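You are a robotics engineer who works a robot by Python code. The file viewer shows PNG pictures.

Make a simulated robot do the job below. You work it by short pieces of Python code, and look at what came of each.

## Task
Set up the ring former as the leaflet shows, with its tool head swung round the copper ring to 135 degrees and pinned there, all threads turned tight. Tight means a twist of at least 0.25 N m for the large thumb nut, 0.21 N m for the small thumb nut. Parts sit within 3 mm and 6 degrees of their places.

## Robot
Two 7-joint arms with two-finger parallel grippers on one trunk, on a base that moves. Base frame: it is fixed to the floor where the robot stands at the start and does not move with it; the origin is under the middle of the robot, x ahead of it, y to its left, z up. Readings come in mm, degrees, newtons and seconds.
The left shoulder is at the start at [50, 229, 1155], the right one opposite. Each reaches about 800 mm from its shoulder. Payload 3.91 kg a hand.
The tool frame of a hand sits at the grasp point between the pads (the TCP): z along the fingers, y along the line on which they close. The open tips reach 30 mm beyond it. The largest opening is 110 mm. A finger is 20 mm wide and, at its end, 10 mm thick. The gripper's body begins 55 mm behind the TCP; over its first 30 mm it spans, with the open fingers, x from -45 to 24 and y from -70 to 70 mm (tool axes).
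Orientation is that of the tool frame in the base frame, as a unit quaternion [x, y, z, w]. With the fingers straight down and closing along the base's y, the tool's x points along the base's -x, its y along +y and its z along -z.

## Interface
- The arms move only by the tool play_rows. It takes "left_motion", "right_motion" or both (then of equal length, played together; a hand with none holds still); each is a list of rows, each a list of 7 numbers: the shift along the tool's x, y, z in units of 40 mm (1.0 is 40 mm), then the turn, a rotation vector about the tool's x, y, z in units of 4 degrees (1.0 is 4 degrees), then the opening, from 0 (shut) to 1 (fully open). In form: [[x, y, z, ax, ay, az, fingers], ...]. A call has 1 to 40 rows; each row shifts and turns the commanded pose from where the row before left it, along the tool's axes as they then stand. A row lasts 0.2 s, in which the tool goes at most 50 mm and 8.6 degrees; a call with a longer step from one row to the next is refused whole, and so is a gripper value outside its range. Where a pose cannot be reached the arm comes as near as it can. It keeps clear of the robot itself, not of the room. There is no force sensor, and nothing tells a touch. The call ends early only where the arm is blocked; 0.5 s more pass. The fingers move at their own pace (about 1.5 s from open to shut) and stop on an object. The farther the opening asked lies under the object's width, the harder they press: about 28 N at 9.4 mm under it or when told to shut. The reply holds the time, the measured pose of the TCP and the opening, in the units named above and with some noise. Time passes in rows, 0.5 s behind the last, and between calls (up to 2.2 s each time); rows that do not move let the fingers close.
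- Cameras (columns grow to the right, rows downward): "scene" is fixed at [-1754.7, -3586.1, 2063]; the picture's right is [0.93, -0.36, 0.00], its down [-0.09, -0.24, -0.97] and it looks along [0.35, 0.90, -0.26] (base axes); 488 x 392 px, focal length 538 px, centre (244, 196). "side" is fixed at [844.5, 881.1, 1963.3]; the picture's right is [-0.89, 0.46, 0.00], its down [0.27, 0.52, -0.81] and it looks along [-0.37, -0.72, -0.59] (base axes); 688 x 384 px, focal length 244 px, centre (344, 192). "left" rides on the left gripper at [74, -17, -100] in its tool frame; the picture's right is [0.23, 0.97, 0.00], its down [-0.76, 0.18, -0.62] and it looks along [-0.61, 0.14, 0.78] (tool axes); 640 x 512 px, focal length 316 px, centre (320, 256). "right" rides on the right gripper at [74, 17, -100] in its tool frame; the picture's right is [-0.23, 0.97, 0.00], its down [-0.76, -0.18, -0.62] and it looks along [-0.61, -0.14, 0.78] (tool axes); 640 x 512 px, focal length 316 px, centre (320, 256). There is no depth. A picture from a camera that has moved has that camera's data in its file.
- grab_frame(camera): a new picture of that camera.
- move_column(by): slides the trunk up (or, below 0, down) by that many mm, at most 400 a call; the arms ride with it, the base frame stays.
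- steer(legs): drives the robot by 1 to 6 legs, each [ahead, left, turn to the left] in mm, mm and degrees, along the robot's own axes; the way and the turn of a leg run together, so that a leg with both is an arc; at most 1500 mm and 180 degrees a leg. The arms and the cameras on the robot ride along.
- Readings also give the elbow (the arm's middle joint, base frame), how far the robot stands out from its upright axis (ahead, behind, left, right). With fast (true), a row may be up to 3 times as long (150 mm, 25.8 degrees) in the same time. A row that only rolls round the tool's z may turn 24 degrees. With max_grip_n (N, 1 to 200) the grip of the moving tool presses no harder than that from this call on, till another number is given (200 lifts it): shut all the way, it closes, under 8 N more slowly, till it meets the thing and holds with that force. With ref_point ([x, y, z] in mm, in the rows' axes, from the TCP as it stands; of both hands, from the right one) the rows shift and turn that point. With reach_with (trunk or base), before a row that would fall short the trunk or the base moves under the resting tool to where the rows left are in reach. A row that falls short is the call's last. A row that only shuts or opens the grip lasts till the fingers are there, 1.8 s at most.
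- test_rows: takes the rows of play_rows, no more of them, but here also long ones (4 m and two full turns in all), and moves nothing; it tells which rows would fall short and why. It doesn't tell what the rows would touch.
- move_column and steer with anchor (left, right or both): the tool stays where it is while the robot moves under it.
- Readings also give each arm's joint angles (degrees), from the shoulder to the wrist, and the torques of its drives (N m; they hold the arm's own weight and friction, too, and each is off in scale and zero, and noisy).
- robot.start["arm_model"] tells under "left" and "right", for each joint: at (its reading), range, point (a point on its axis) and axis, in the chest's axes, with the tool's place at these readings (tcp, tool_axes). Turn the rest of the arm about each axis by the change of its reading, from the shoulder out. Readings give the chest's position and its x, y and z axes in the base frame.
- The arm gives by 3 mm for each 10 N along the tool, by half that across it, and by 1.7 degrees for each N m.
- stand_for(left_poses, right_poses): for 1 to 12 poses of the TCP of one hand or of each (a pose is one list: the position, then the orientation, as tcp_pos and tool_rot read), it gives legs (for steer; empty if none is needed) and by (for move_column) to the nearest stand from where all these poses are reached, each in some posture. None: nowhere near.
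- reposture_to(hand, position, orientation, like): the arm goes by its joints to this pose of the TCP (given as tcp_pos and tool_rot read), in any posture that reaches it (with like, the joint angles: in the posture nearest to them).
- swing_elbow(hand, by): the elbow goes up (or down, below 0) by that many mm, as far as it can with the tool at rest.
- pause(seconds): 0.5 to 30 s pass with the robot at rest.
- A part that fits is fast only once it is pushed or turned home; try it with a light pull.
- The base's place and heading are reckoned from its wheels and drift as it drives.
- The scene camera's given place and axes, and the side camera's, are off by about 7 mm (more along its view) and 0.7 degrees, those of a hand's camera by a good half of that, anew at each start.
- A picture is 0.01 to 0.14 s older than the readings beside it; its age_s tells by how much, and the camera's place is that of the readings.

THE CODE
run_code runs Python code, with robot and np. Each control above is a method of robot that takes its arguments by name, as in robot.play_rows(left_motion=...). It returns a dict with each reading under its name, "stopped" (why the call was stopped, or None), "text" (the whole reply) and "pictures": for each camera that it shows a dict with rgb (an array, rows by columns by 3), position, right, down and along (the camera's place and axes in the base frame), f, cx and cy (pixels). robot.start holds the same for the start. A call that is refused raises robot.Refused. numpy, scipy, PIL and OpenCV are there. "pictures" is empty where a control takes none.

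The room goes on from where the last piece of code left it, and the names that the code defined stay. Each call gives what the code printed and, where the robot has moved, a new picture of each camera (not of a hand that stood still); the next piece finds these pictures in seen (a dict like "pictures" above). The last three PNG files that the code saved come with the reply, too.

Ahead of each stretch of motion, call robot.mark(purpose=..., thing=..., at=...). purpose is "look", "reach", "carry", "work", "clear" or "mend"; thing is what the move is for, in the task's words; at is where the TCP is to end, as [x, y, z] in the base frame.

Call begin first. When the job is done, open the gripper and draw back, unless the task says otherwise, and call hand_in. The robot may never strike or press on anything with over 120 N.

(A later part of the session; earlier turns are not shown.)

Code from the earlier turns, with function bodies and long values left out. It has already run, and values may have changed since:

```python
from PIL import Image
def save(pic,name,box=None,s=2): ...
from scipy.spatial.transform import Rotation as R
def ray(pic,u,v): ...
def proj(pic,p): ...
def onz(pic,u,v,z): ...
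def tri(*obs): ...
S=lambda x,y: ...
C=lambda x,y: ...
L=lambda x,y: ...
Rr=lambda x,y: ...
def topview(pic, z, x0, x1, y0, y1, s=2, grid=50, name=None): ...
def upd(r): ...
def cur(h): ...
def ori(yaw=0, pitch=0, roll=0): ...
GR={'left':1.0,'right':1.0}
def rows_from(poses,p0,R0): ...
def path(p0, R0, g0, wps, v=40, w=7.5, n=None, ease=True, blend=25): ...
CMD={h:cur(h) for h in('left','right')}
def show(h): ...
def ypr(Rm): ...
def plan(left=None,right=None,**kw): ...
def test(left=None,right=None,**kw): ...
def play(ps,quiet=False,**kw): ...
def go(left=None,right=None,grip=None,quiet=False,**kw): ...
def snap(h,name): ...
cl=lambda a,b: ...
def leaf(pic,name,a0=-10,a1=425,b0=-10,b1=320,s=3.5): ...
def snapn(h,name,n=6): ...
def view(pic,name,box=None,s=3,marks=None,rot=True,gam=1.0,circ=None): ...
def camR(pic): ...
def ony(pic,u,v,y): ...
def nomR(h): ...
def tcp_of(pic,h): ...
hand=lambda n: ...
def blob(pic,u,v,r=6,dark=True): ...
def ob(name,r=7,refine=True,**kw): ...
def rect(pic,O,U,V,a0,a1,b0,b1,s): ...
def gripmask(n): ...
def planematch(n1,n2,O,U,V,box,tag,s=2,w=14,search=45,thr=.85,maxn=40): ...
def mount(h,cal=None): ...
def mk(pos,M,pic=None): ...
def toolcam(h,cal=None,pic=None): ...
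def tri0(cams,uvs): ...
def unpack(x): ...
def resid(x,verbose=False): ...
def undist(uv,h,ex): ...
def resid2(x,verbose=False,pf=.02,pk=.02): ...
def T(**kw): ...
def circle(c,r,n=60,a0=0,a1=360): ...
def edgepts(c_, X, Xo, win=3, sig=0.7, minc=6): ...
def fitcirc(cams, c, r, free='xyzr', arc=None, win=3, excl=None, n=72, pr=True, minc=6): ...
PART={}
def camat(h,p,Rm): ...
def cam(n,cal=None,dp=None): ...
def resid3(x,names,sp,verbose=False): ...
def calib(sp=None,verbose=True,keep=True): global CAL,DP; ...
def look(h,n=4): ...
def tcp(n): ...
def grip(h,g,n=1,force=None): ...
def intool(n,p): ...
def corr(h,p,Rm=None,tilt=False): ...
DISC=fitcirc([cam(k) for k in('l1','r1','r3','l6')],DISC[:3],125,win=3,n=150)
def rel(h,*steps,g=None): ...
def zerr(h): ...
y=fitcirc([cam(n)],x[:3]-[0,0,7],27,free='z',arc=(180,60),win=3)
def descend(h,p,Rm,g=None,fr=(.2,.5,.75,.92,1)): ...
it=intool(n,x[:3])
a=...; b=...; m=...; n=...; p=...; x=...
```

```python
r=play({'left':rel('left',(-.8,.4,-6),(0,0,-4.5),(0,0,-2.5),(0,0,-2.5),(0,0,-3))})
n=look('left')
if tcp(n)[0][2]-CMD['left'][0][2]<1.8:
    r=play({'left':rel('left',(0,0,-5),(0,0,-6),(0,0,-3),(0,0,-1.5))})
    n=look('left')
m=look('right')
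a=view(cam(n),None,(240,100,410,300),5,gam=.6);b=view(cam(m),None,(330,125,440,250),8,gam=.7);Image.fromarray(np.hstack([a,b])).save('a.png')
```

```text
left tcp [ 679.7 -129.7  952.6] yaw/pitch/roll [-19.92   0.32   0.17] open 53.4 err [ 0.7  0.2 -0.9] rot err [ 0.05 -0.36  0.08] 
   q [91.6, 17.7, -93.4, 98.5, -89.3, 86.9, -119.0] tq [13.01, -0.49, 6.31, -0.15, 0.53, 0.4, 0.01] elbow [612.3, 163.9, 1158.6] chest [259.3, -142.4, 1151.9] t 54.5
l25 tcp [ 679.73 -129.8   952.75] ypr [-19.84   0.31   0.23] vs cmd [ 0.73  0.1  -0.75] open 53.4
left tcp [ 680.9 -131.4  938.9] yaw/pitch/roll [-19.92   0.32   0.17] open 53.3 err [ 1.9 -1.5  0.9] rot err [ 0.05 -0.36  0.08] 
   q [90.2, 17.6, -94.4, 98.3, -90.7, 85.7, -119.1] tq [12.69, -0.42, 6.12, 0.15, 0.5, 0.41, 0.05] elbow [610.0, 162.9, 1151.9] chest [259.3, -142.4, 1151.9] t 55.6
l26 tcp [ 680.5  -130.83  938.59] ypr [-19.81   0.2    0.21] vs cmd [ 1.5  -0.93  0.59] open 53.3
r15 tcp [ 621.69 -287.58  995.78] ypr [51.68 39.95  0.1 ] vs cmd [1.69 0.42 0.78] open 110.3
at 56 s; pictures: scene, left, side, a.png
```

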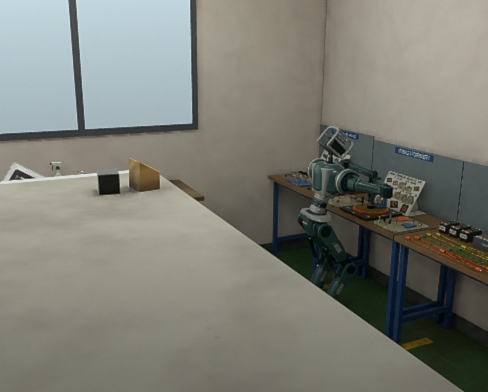

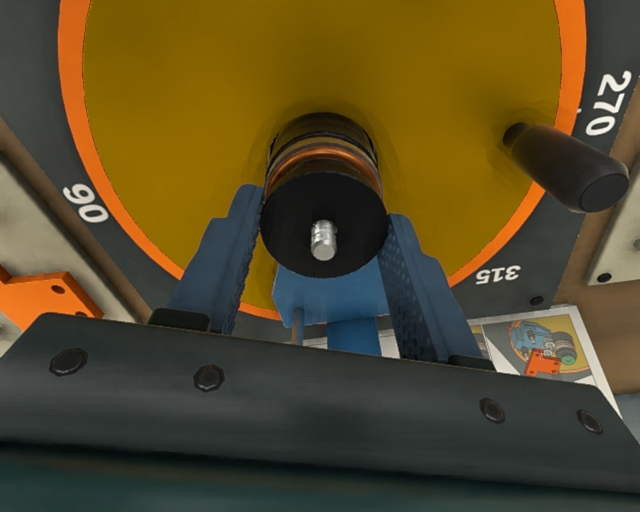

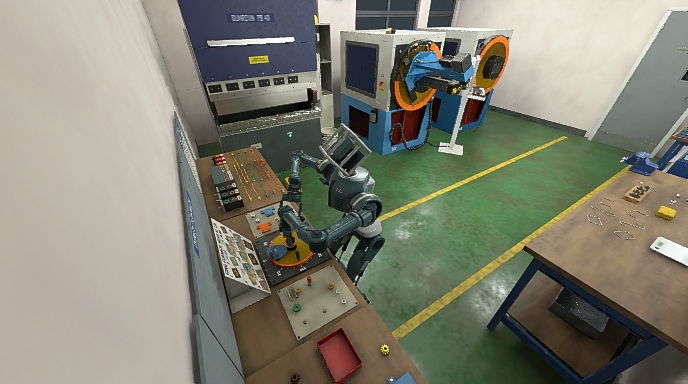

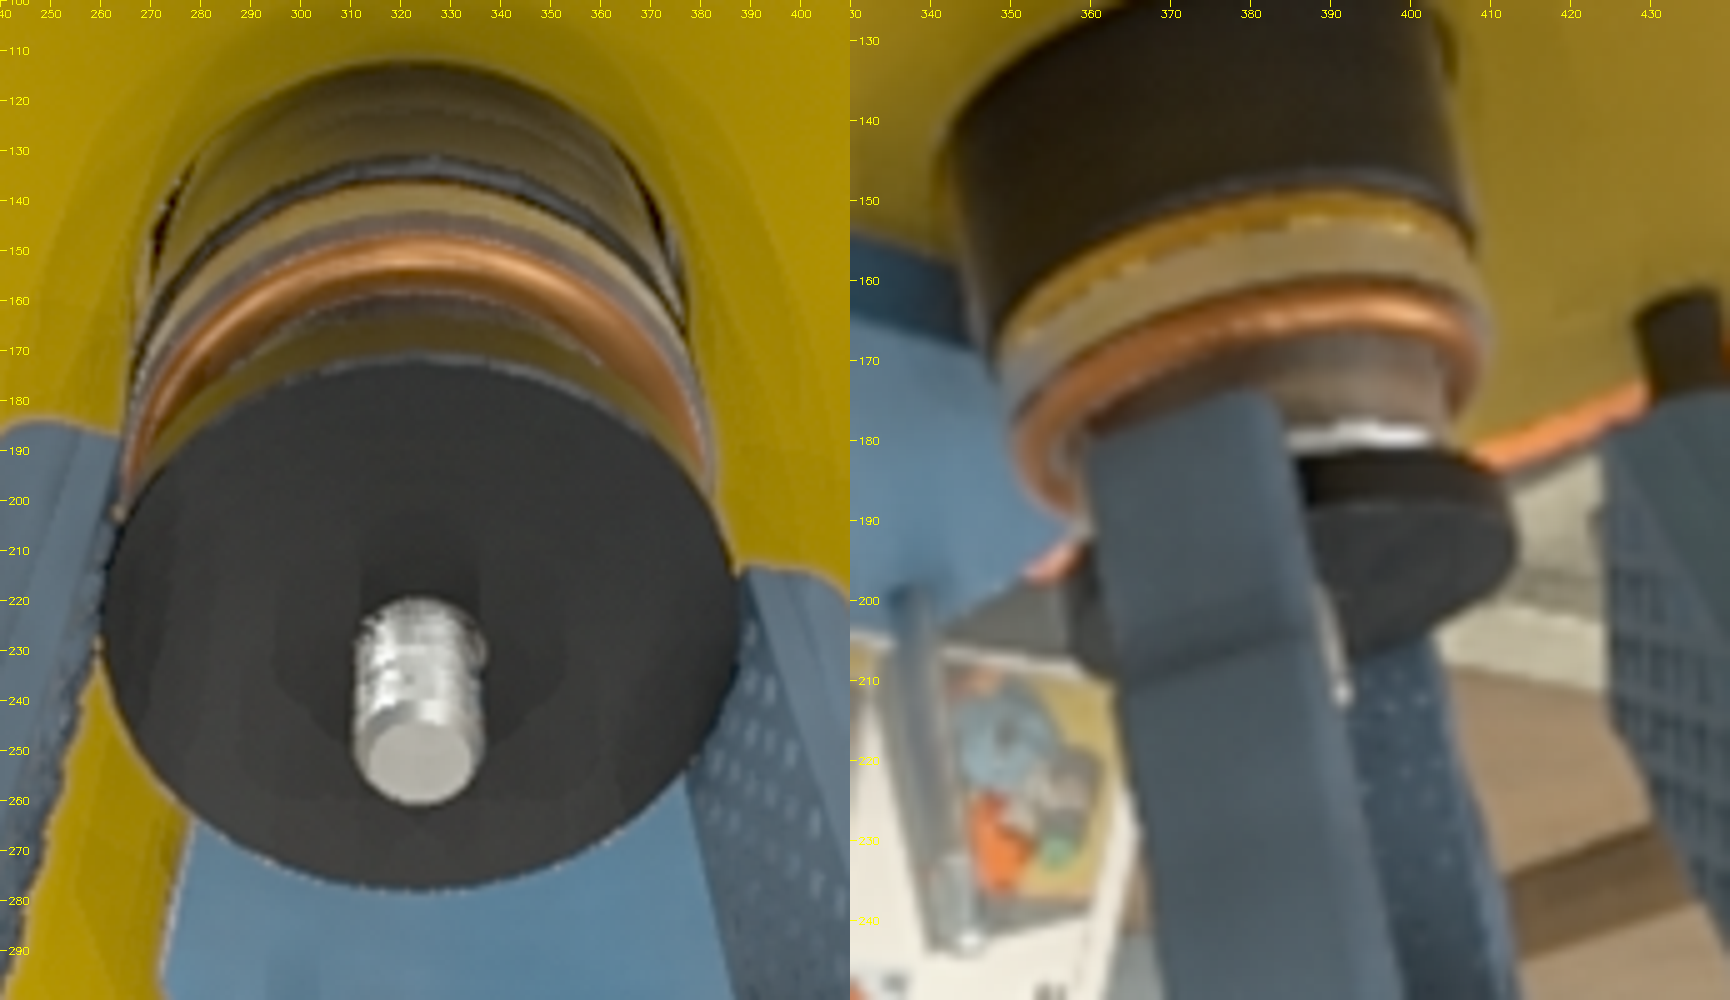

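```python
robot.mark(purpose="clear",thing="black cap",at=[680,-130,975])
r=grip('left',.62)
robot.mark(purpose="reach",thing="large thumb nut",at=[769,228,862])
p=CMD['left'][0]
W=[([680,-130,975],ori(-15),.62),([690,-90,995],ori(5),.6),([745,130,975],ori(70),.52),([768,215,920],ori(105),.5),([769,227.8,886],ori(110),.5)]
t=test(left=W,w=8.4)
if 'every' in t['text']:
    r=go(left=W,w=8.4)
    n=look('left');m=look('right')
    x=fitcirc([cam(k) for k in(n,'l9','l3','l4')],[769,228,843.8],18,arc=(0,90),win=3);x=fitcirc([cam(n)],x[:3],x[3],free='xy',arc=(0,90));PART['green']=x
    fitcirc([cam(m)],[679.8,-130.3,919.5],26.7,free='z',arc=(0,80))
    view(cam(n),'a.png',(240,120,410,270),7,gam=.8,circ=[circle(x[:3],x[3])]);view(cam(m),'b.png',(330,125,440,225),9,gam=.7)
```

```text
left tcp [ 680.5 -131.4  938.5] yaw/pitch/roll [-19.92   0.32   0.17] open 68.8 err [ 1.5 -1.5  0.5] rot err [ 0.05 -0.36  0.08] 
   q [90.1, 17.6, -94.5, 98.3, -90.8, 85.7, -119.0] tq [13.05, 0.07, 6.7, -0.37, 0.08, 0.12, 0.05] elbow [610.0, 162.9, 1151.9] chest [259.0, -142.3, 1151.9] t 56.2
every row is in reach
left tcp [768.9 227.5 886. ] yaw/pitch/roll [110.2    0.06   0.32] open 55.3 err [-0.1 -0.3  0. ] rot err [-0.06  0.32  0.2 ] 
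   q [85.7, 56.6, -97.7, 81.5, -90.5, 78.7, -44.7] tq [11.94, -0.12, 6.51, -0.9, 0.05, 0.04, -0.03] elbow [497.1, 334.0, 1136.5] chest [259.0, -142.3, 1151.7] t 60.4
l27 tcp [769.34 227.95 885.45] ypr [110.21   0.11   0.26] vs cmd [ 0.34  0.15 -0.55] open 55.3
r16 tcp [ 621.45 -287.55  995.95] ypr [51.7  39.96  0.07] vs cmd [1.45 0.45 0.95] open 110.3
   circle [769.37 228.12 843.93] d 36.16 n 136 in 100 mad 0.28
   circle [769.29 228.02 843.93] d 36.16 n 34 in 30 mad 0.10
   circle [ 679.8  -130.3   919.12] d 53.40 n 30 in 27 mad 0.19
at 60 s; pictures: scene, left, side, a.png, b.png
```

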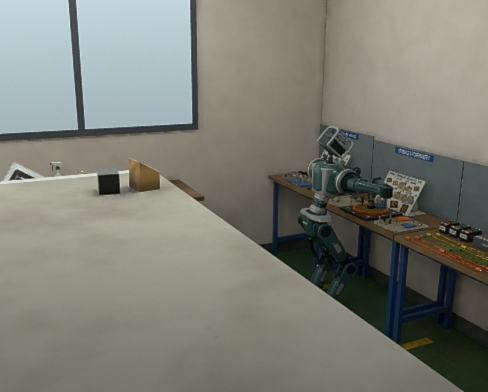

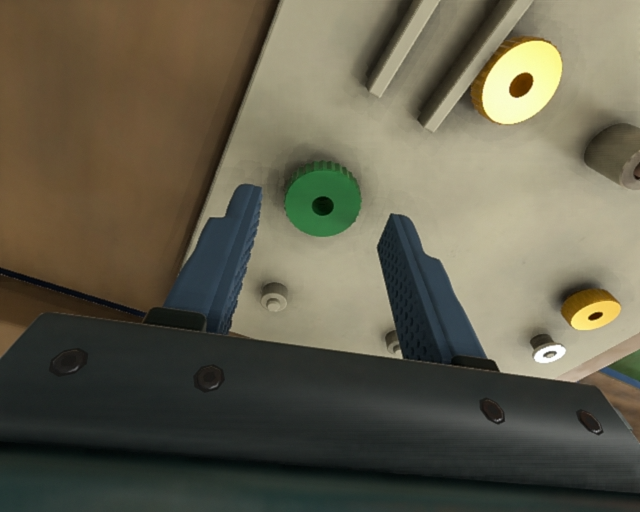

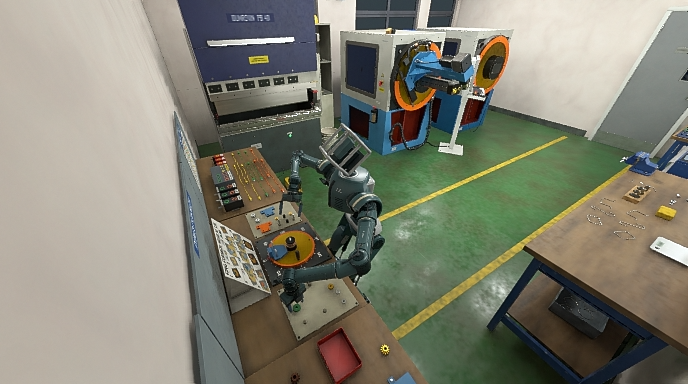

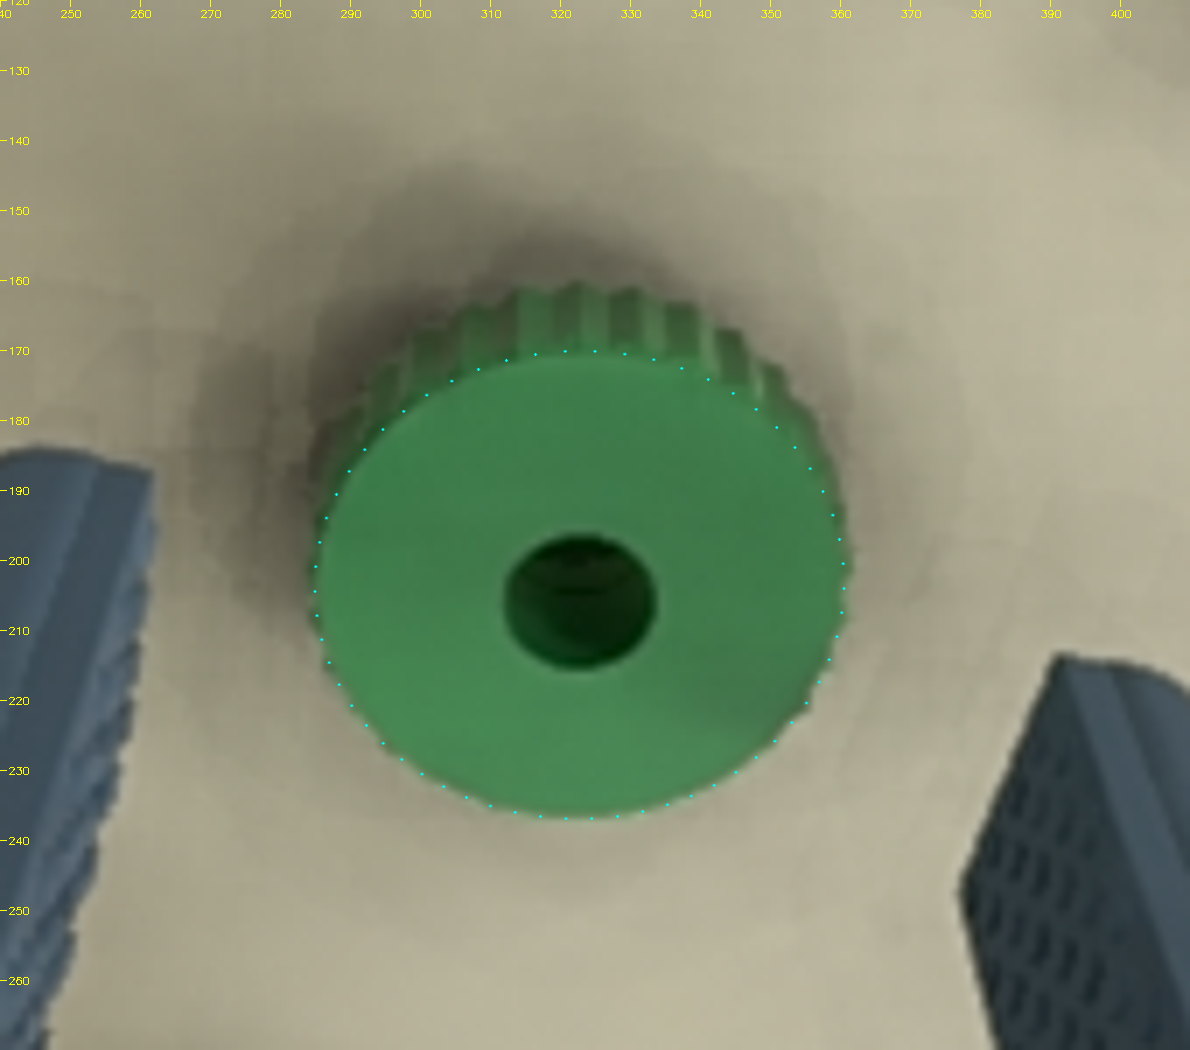

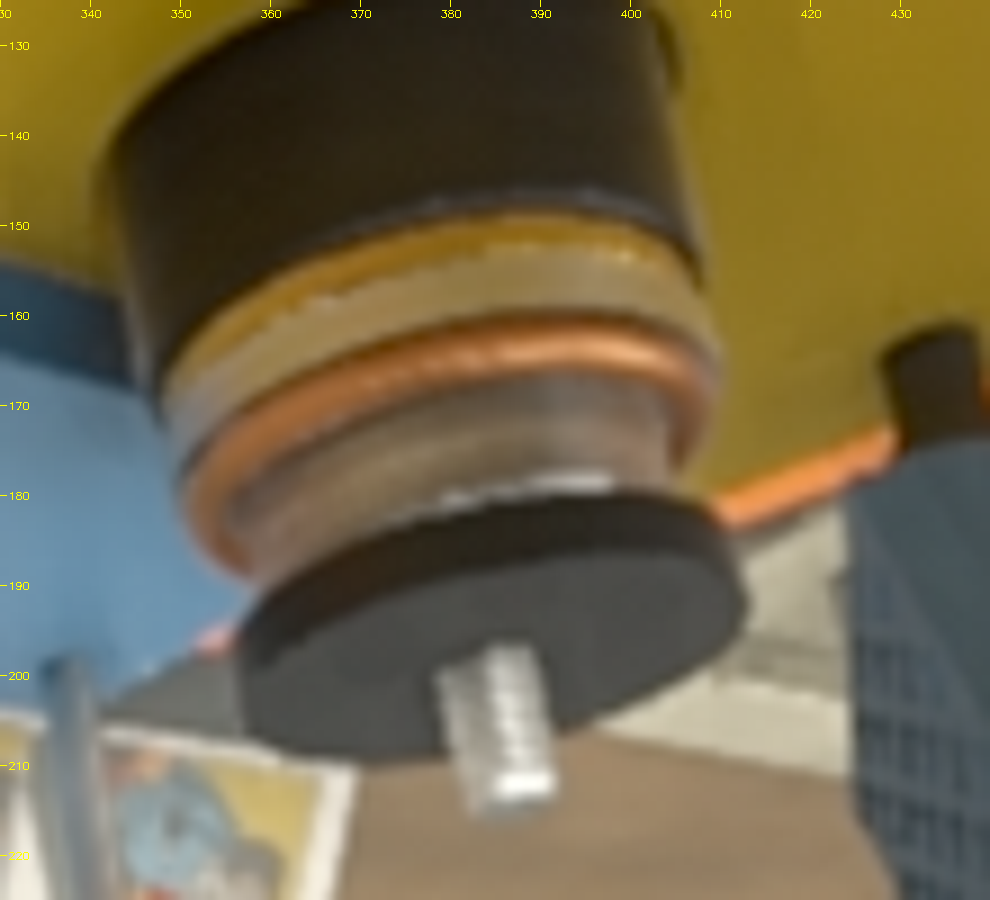

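```python
r=descend('left',[769.1,227.9,861],ori(110),fr=(.3,.65,.9,1))
n=look('left'); x=fitcirc([cam(n)],[769.3,228,843.9],18.1,free='xy',arc=(0,80),win=4); it=intool(n,x[:3]);print(it)
view(cam(n),'b.png',(240,150,410,300),4,gam=.6,circ=[circle(x[:3],x[3])])
if np.hypot(*it[:2])<1.5 and abs(zerr('left'))<2.5:
    r=grip('left',0)
    robot.mark(purpose="carry",thing="large thumb nut",at=[680,-130,966])
    p=CMD['left'][0]
    W=[(p+[0,0,30],ori(112)),([755,190,955],ori(140)),([715,30,1000],ori(200)),([685,-110,993],ori(250)),([680,-130.2,976],ori(262))]
    t=test(left=W,w=8.4)
    if 'every' in t['text']:
        r=go(left=W,w=8.4)
        n=look('left');m=look('right')
        pt,Rt=tcp(n); x=fitcirc([cam(n)],pt+Rt.apply([it[0],0,it[2]]),18.1,free='xy',arc=(0,55),win=3); print(intool(n,x[:3]))
        d=fitcirc([cam(n)],DISC[:3],DISC[3],free='xyz',n=150)
        a=view(cam(n),None,(240,100,410,300),5,gam=.6,circ=[circle(x[:3],18.1),circle(x[:3],5,20),circle([679.8,-130.3,919.1],26.7)]);b=view(cam(m),None,(330,150,440,275),8,gam=.7,circ=[circle(x[:3]-[0,0,10],18.1),circle(x[:3],18.1)]);Image.fromarray(np.hstack([a,b])).save('a.png')
```

```text
left tcp [769.  227.3 860.1] yaw/pitch/roll [110.11   0.03   0.16] open 55.3 err [-0.1 -0.6 -0.9] rot err [-0.03  0.16  0.11] 
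   q [83.0, 55.5, -98.2, 79.9, -91.4, 75.7, -45.1] tq [12.88, 0.97, 6.45, -0.35, 0.03, 0.02, 0.06] elbow [498.7, 332.5, 1126.9] chest [259.0, -142.2, 1151.7] t 61.5
l28 tcp [768.97 227.51 860.12] ypr [110.06   0.22   0.25] vs cmd [-0.13 -0.39 -0.88] open 55.3
   circle [768.09 227.79 843.9 ] d 36.20 n 32 in 28 mad 0.09
[-0.5   0.66 16.23]
left tcp [769.  227.3 860.1] yaw/pitch/roll [110.11   0.03   0.16] open 36.0 err [-0.1 -0.6 -0.9] rot err [-0.03  0.16  0.11] 
   q [82.9, 55.5, -98.2, 79.9, -91.4, 75.7, -45.1] tq [12.64, 1.03, 6.18, -0.55, 0.11, 0.11, 0.01] elbow [498.7, 332.5, 1126.9] chest [259.0, -142.3, 1151.7] t 62.6
every row is in reach
left tcp [ 678.9 -128.5  975.2] yaw/pitch/roll [-98.03   0.17  -0.15] open 36.0 err [-1.1  1.7 -0.8] rot err [-0.15  0.17 -0.03] 
   q [96.4, 17.6, -95.6, 98.1, -84.2, 85.5, 161.9] tq [13.94, 0.7, 7.05, -1.0, 0.16, 0.13, 0.0] elbow [609.2, 163.2, 1185.5] chest [259.9, -141.6, 1154.7] t 67.1
l29 tcp [ 679.41 -129.25  975.21] ypr [-97.88   0.21  -0.16] vs cmd [-0.59  0.95 -0.79] open 36.0
r17 tcp [ 621.54 -287.34  995.98] ypr [51.7  39.95  0.07] vs cmd [1.54 0.66 0.98] open 110.3
   circle [ 679.2  -129.57  958.98] d 36.20 n 22 in 22 mad 0.07
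[-0.28 -0.11 16.23]
   circle [ 678.91 -129.37  858.31] d 249.60 n 70 in 53 mad 0.26
at 67 s; pictures: scene, left, side, b.png, a.png
```

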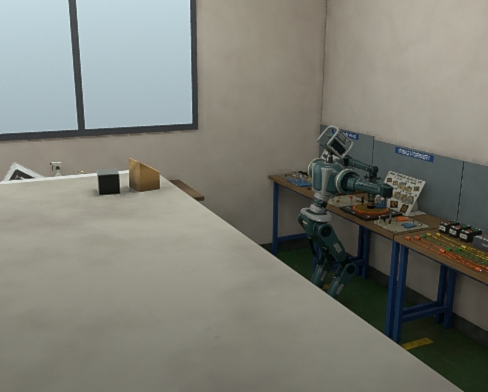

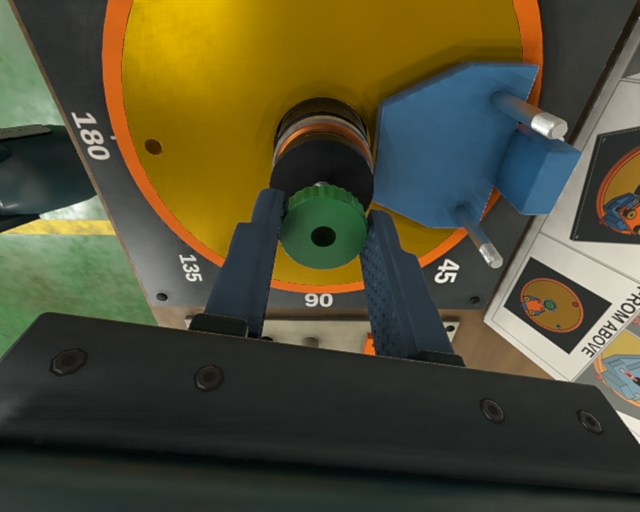

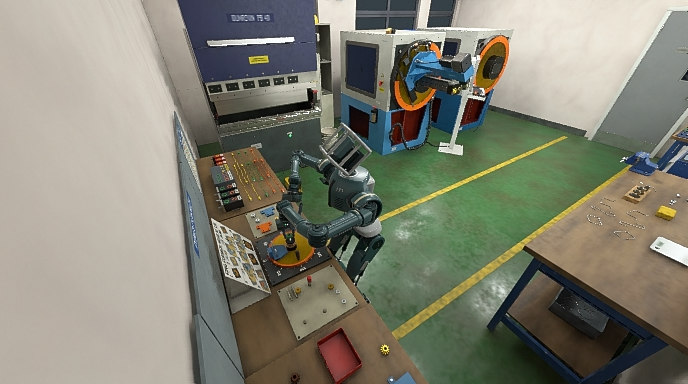

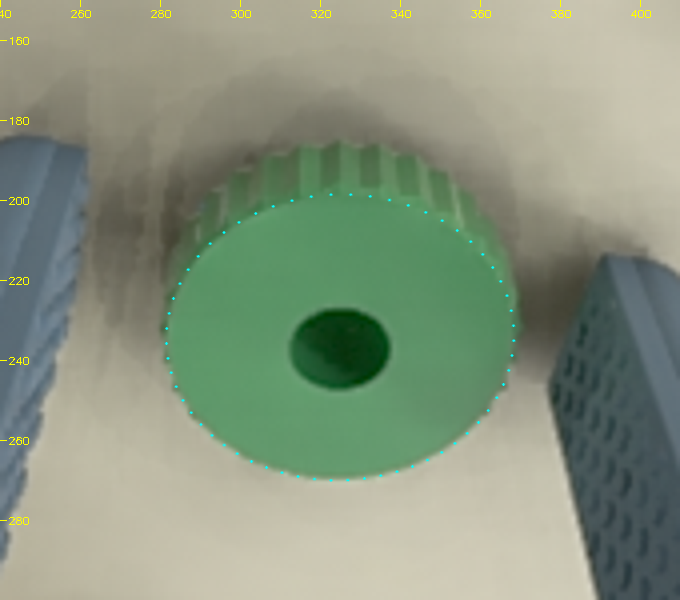

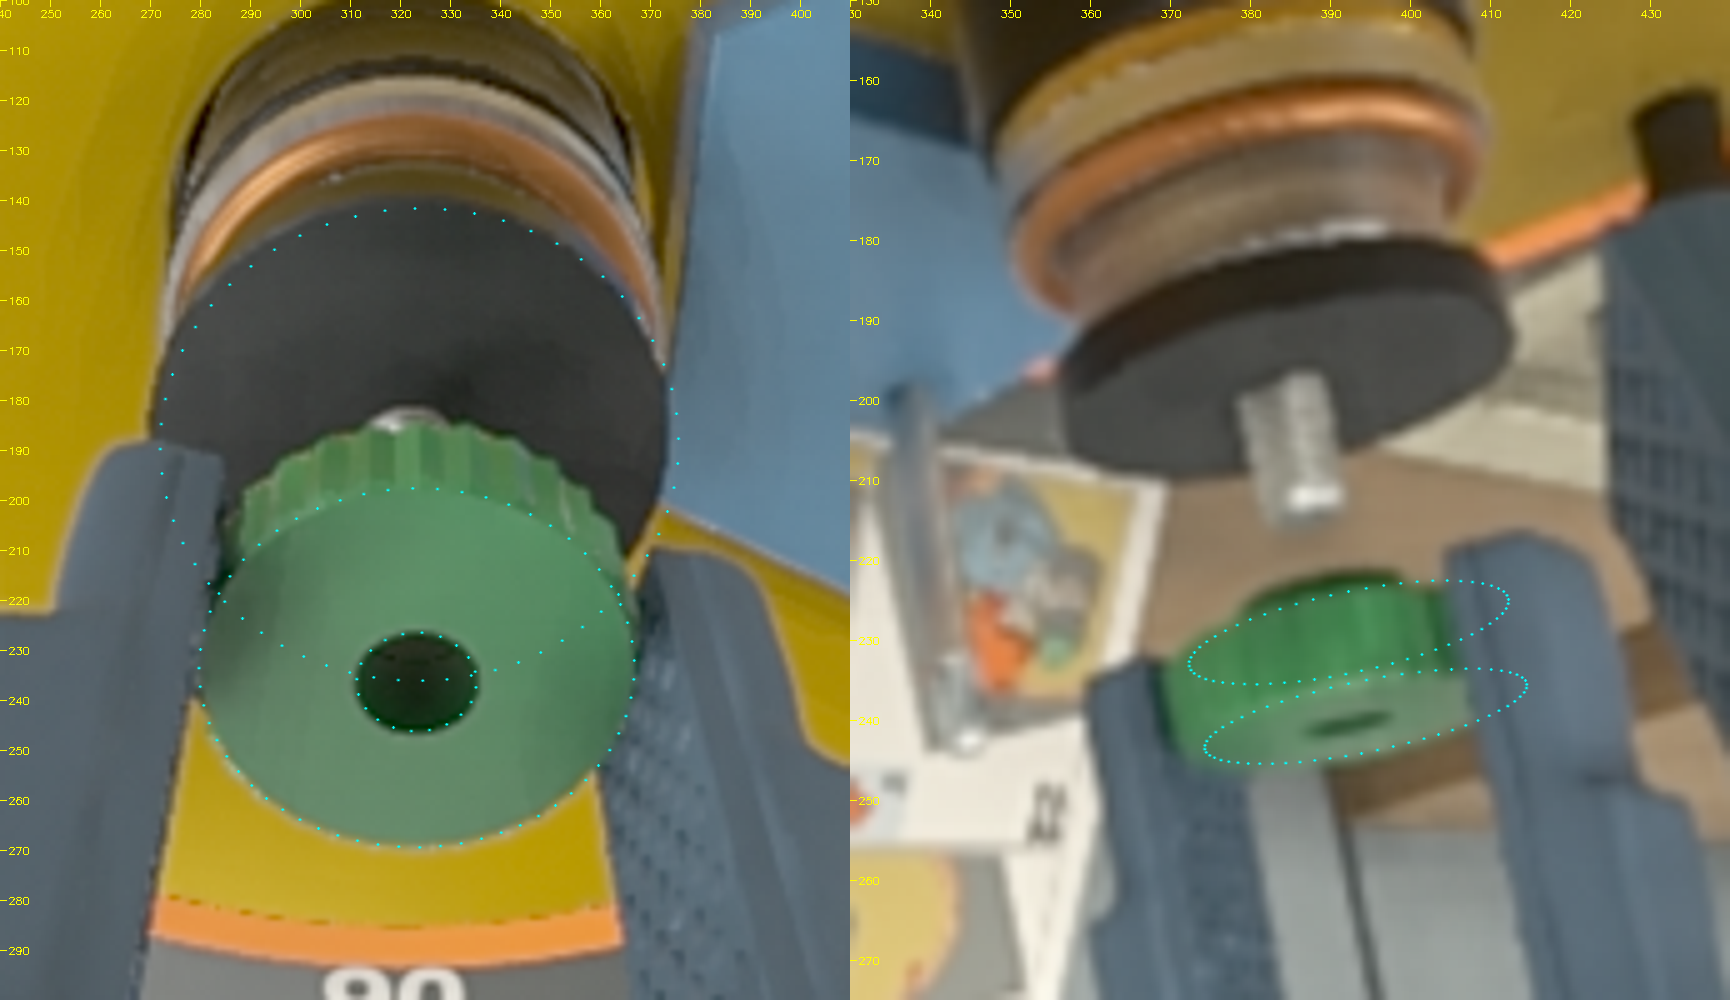

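```python
r=play({'left':rel('left',(-.2,0,-5),(0,0,-3.5),(0,0,-2.5),(0,0,-2),(0,0,-1.5))})
n=look('left');m=look('right')
def both(n,m,name='a.png',gam=.6):
    a=view(cam(n),None,(240,110,410,310),4,gam=gam);b=view(cam(m),None,(335,165,435,265),8,gam=.7);Image.fromarray(np.hstack([a,b])).save(name)
both(n,m)
def discz(n):
    d=fitcirc([cam(n)],DISC[:3],DISC[3],free='xyz',n=150,pr=False); return tcp(n)[0]-(d[:3]-[679.8,-130.3,858.2])
print('tcp by disc',discz(n))
```

```text
left tcp [ 678.9 -128.9  961.6] yaw/pitch/roll [-98.11   0.17  -0.15] open 36.0 err [-0.9  1.3  0.1] rot err [-0.15  0.17 -0.11] 
   q [95.1, 17.6, -96.6, 98.1, -85.6, 84.2, 161.9] tq [13.42, -0.08, 6.71, -1.11, 0.0, 0.1, 0.03] elbow [608.8, 164.0, 1180.1] chest [259.9, -141.8, 1154.7] t 68.3
l30 tcp [ 679.44 -129.13  961.37] ypr [-98.12   0.13  -0.16] vs cmd [-0.36  1.07 -0.13] open 36.0
r18 tcp [ 621.55 -287.55  995.88] ypr [51.69 39.96  0.08] vs cmd [1.55 0.45 0.88] open 110.3
tcp by disc [ 680.03 -130.4   961.11]
at 68 s; pictures: scene, left, side, a.png
```

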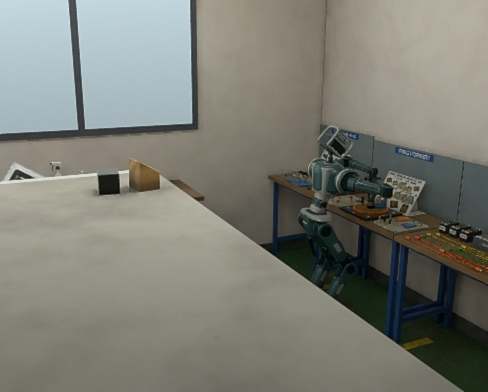

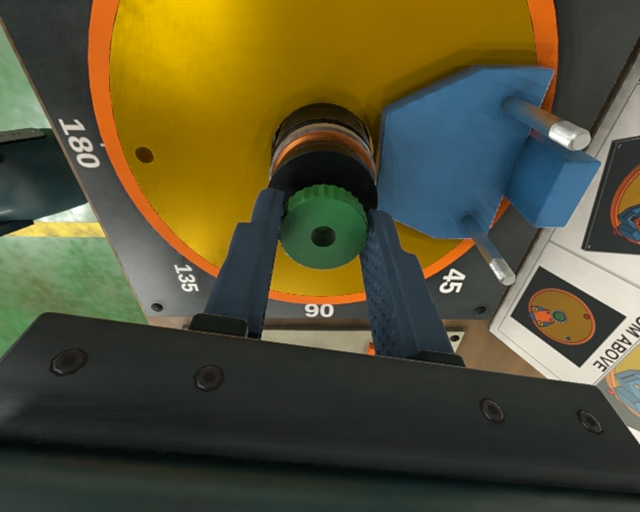

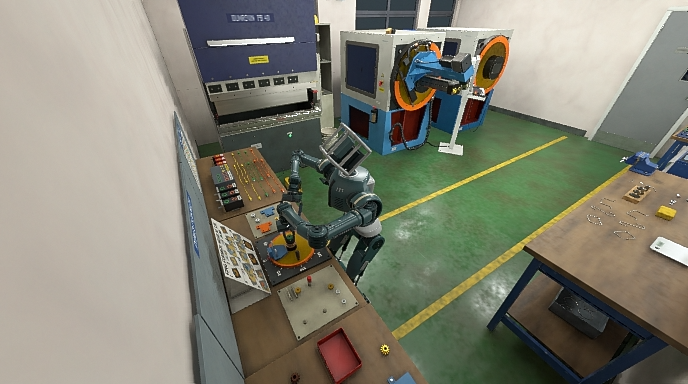

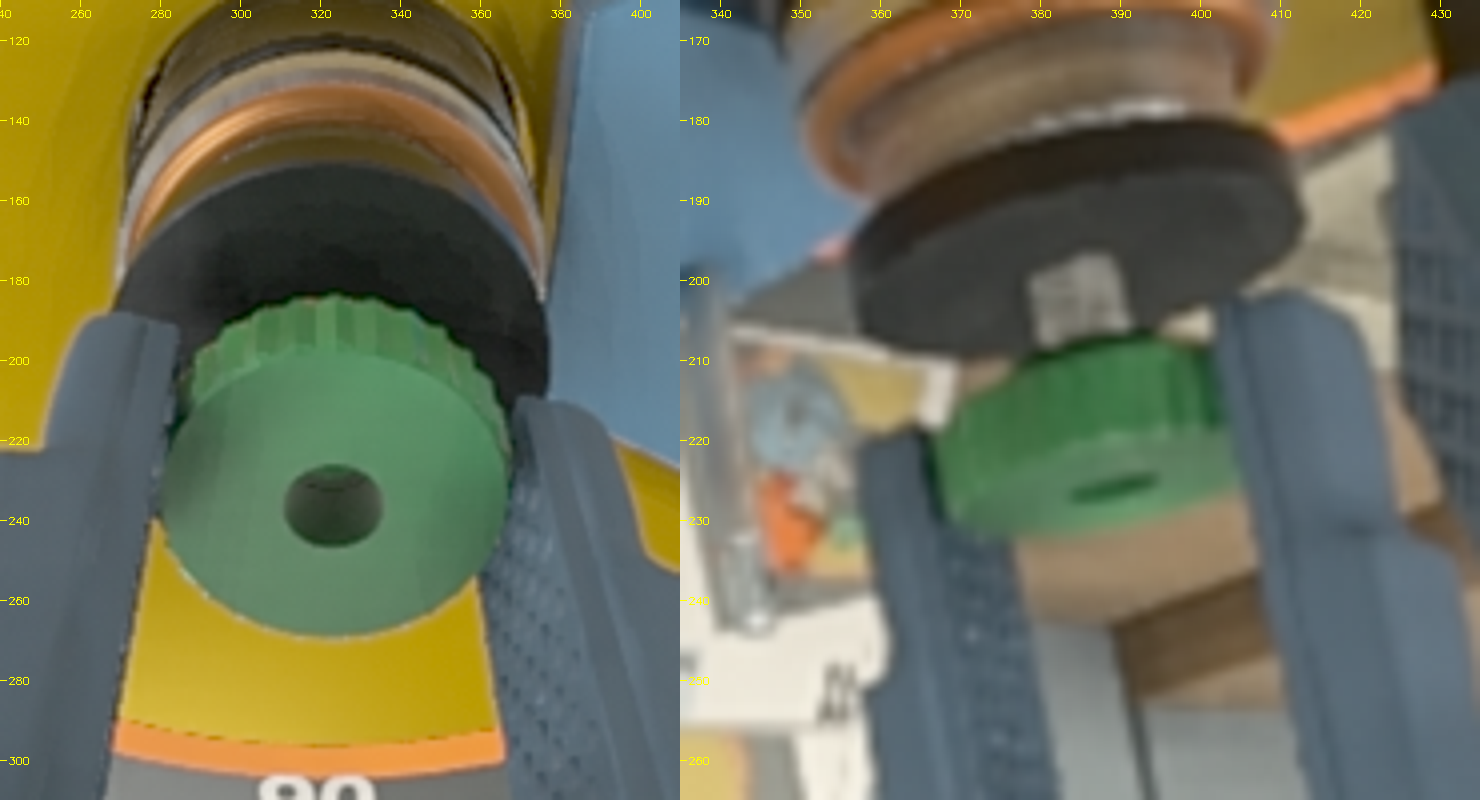

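```python
r=play({'left':rel('left',(0,0,-1.5),(0,0,-1.5))})
n=look('left');m=look('right');both(n,m);print('tcp by disc',discz(n),'cmd',CMD['left'][0])
```

```text
left tcp [ 679.4 -129.5  958.6] yaw/pitch/roll [-98.11   0.17  -0.15] open 36.0 err [-0.4  0.7  0.1] rot err [-0.15  0.17 -0.11] 
   q [94.8, 17.6, -96.7, 98.1, -85.9, 84.0, 162.0] tq [13.38, -0.19, 6.6, -1.03, 0.0, 0.07, 0.04] elbow [609.7, 161.9, 1178.7] chest [259.9, -141.8, 1154.7] t 68.9
l31 tcp [ 679.96 -129.85  958.46] ypr [-98.09   0.31  -0.14] vs cmd [ 0.16  0.35 -0.04] open 36.0
r19 tcp [ 621.55 -287.49  995.88] ypr [51.69 39.96  0.08] vs cmd [1.55 0.51 0.88] open 110.3
tcp by disc [ 680.08 -129.86  958.37] cmd [ 679.8 -130.2  958.5]
at 69 s; pictures: scene, side, a.png
```

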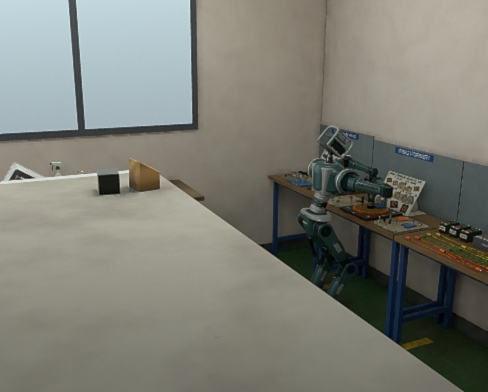

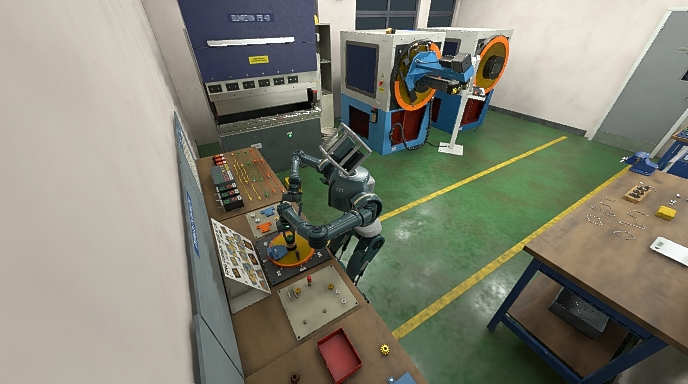

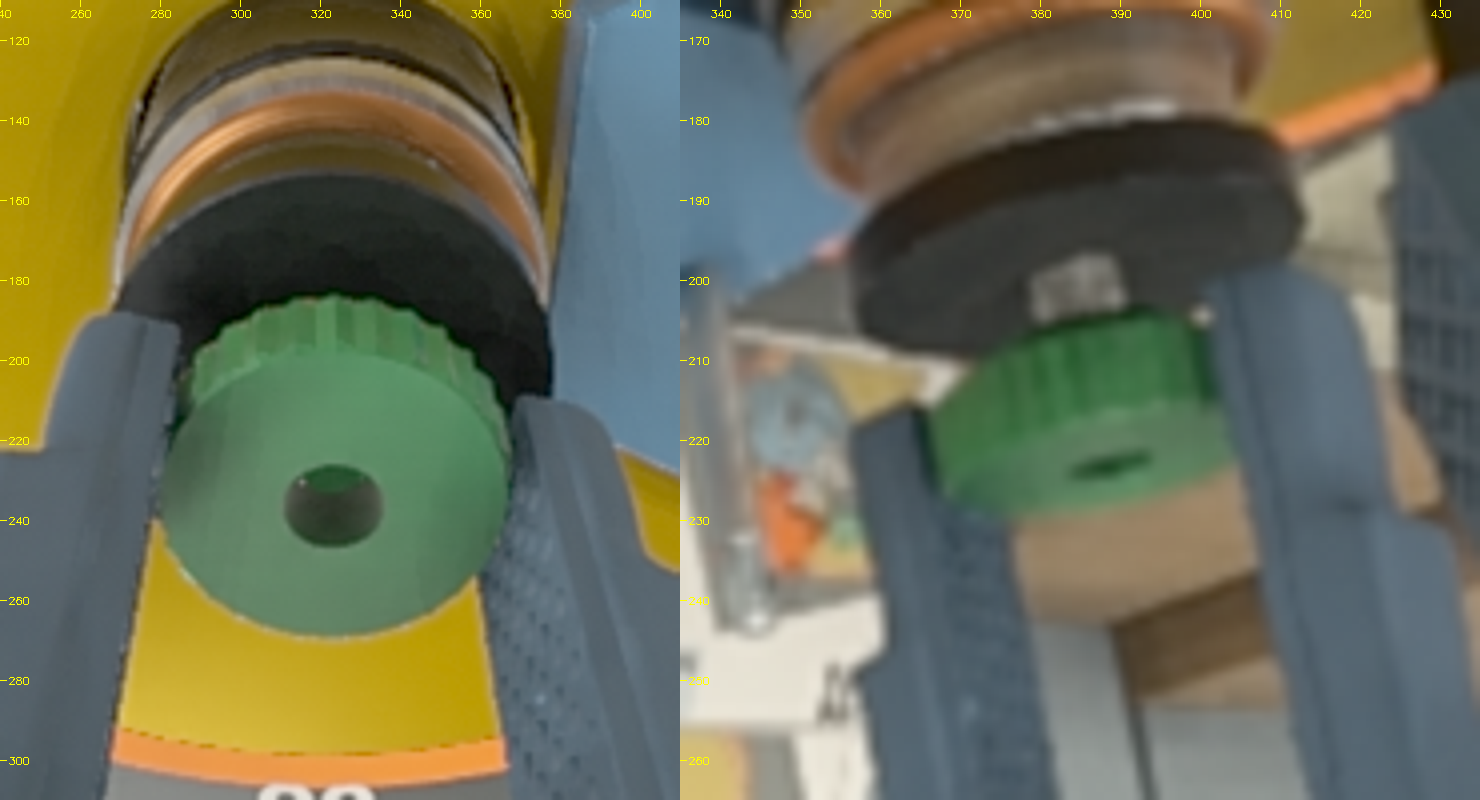

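```python
r=play({'left':rel('left',(0,0,-1.5),(0,0,-1.5))})
n=look('left');m=look('right');both(n,m);print('tcp by disc',discz(n),'cmd',CMD['left'][0])
```

```text
left tcp [ 679.8 -129.3  957.8] yaw/pitch/roll [-98.11   0.17  -0.15] open 36.0 err [0.  0.9 2.3] rot err [-0.15  0.17 -0.11] 
   q [94.7, 17.5, -96.8, 98.2, -86.1, 83.9, 162.0] tq [11.47, -0.58, 5.44, -1.23, -0.15, -0.14, 0.08] elbow [609.7, 161.9, 1178.7] chest [259.7, -141.7, 1154.7] t 69.4
l32 tcp [ 679.58 -129.46  957.31] ypr [-98.23   0.26  -0.19] vs cmd [-0.22  0.74  1.81] open 36.0
r20 tcp [ 621.35 -287.44  996.09] ypr [51.71 39.97  0.06] vs cmd [1.35 0.56 1.09] open 110.3
tcp by disc [ 680.09 -130.07  957.43] cmd [ 679.8 -130.2  955.5]
at 69 s; pictures: scene, side, a.png
```

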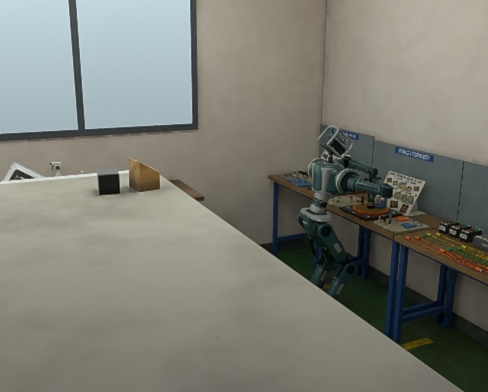

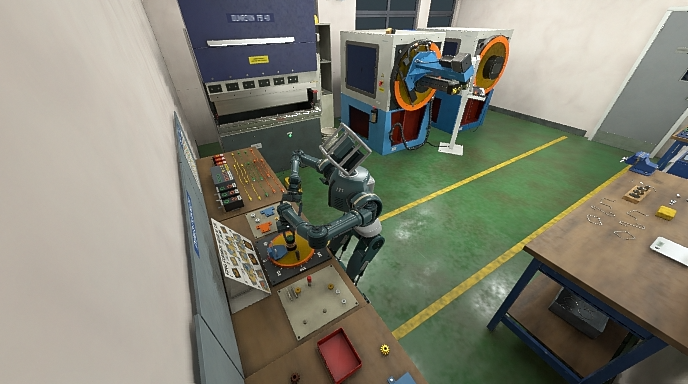

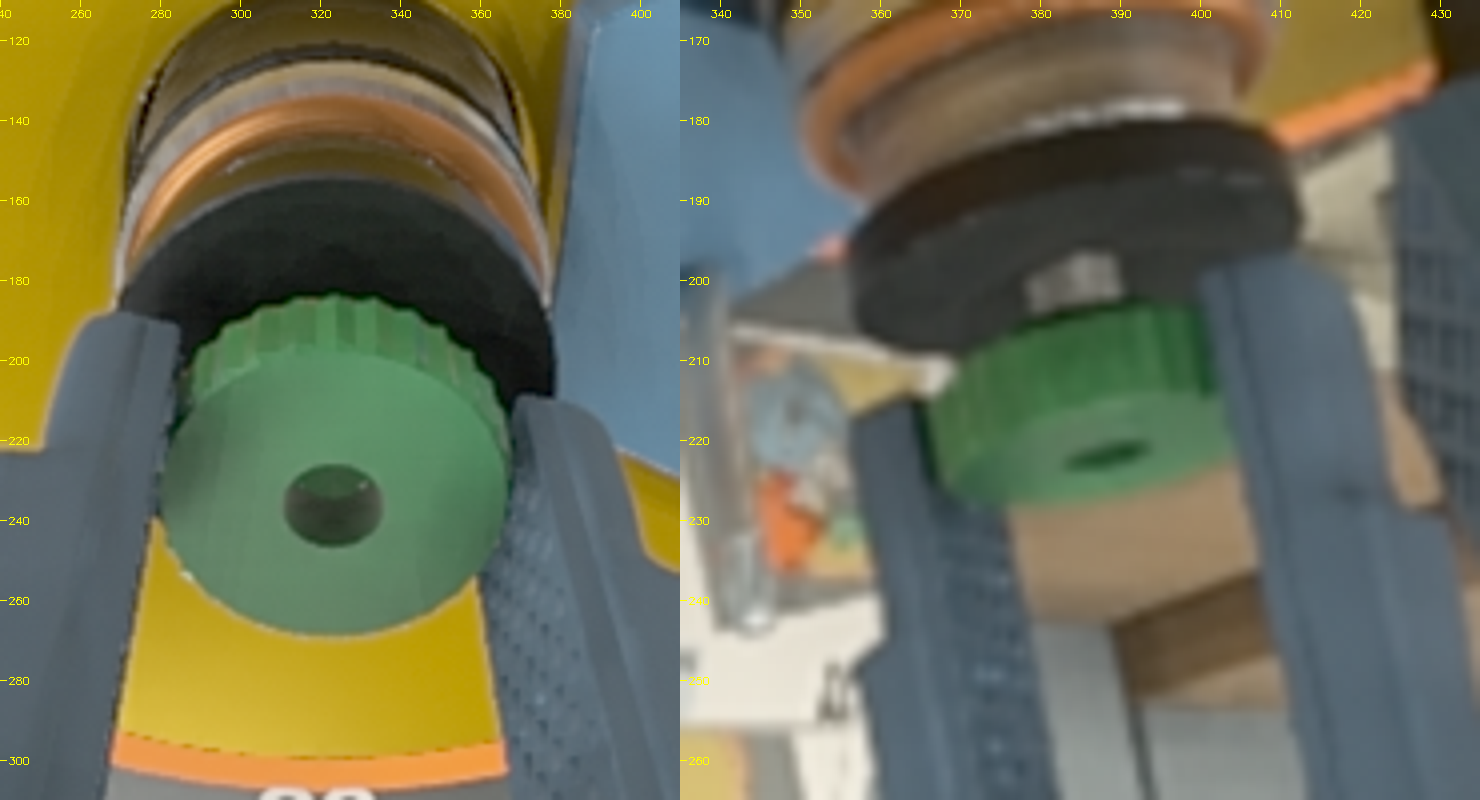

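```python
def turn(h,deg,dz=0,step=20,g=None,**kw):
    N=int(np.ceil(abs(deg)/step))+(1 if abs(deg)>2*step else 0); w=np.ones(N)
    if abs(deg)>2*step: w[0]=w[-1]=.5
    w/=w.sum()
    ps=rel(h,*[(0,0,dz*f,deg*f) for f in w],g=g)
    return play({h:ps},**kw)
robot.mark(purpose="work",thing="large thumb nut",at=[680,-130,952])
try: r=turn('left',-320,dz=-1.2)
except robot.Refused as e:
    print('refused',e); r=turn('left',-320)
n=look('left');m=look('right');both(n,m);print('tcp by disc',discz(n),'cmd',CMD['left'][0])
```

```text
left tcp [ 678.9 -129.9  956. ] yaw/pitch/roll [-57.9  -0.    0. ] open 36.0 err [-0.9  0.3  1.7] rot err [0.  0.  0.1] 
   q [91.1, 17.7, -93.3, 98.1, -89.3, 86.9, -157.5] tq [11.27, -0.21, 5.42, -1.5, -0.37, -0.32, 0.0] elbow [611.2, 162.9, 1162.0] chest [259.6, -142.4, 1156.8] t 73.2
l33 tcp [ 679.14 -130.03  956.08] ypr [-57.93   0.02  -0.12] vs cmd [-0.66  0.17  1.78] open 36.0
r21 tcp [ 620.56 -287.24  996.45] ypr [51.84 40.09 -0.09] vs cmd [0.56 0.76 1.45] open 110.3
tcp by disc [ 679.92 -129.84  956.04] cmd [ 679.8 -130.2  954.3]
at 73 s; pictures: scene, left, side, a.png
```

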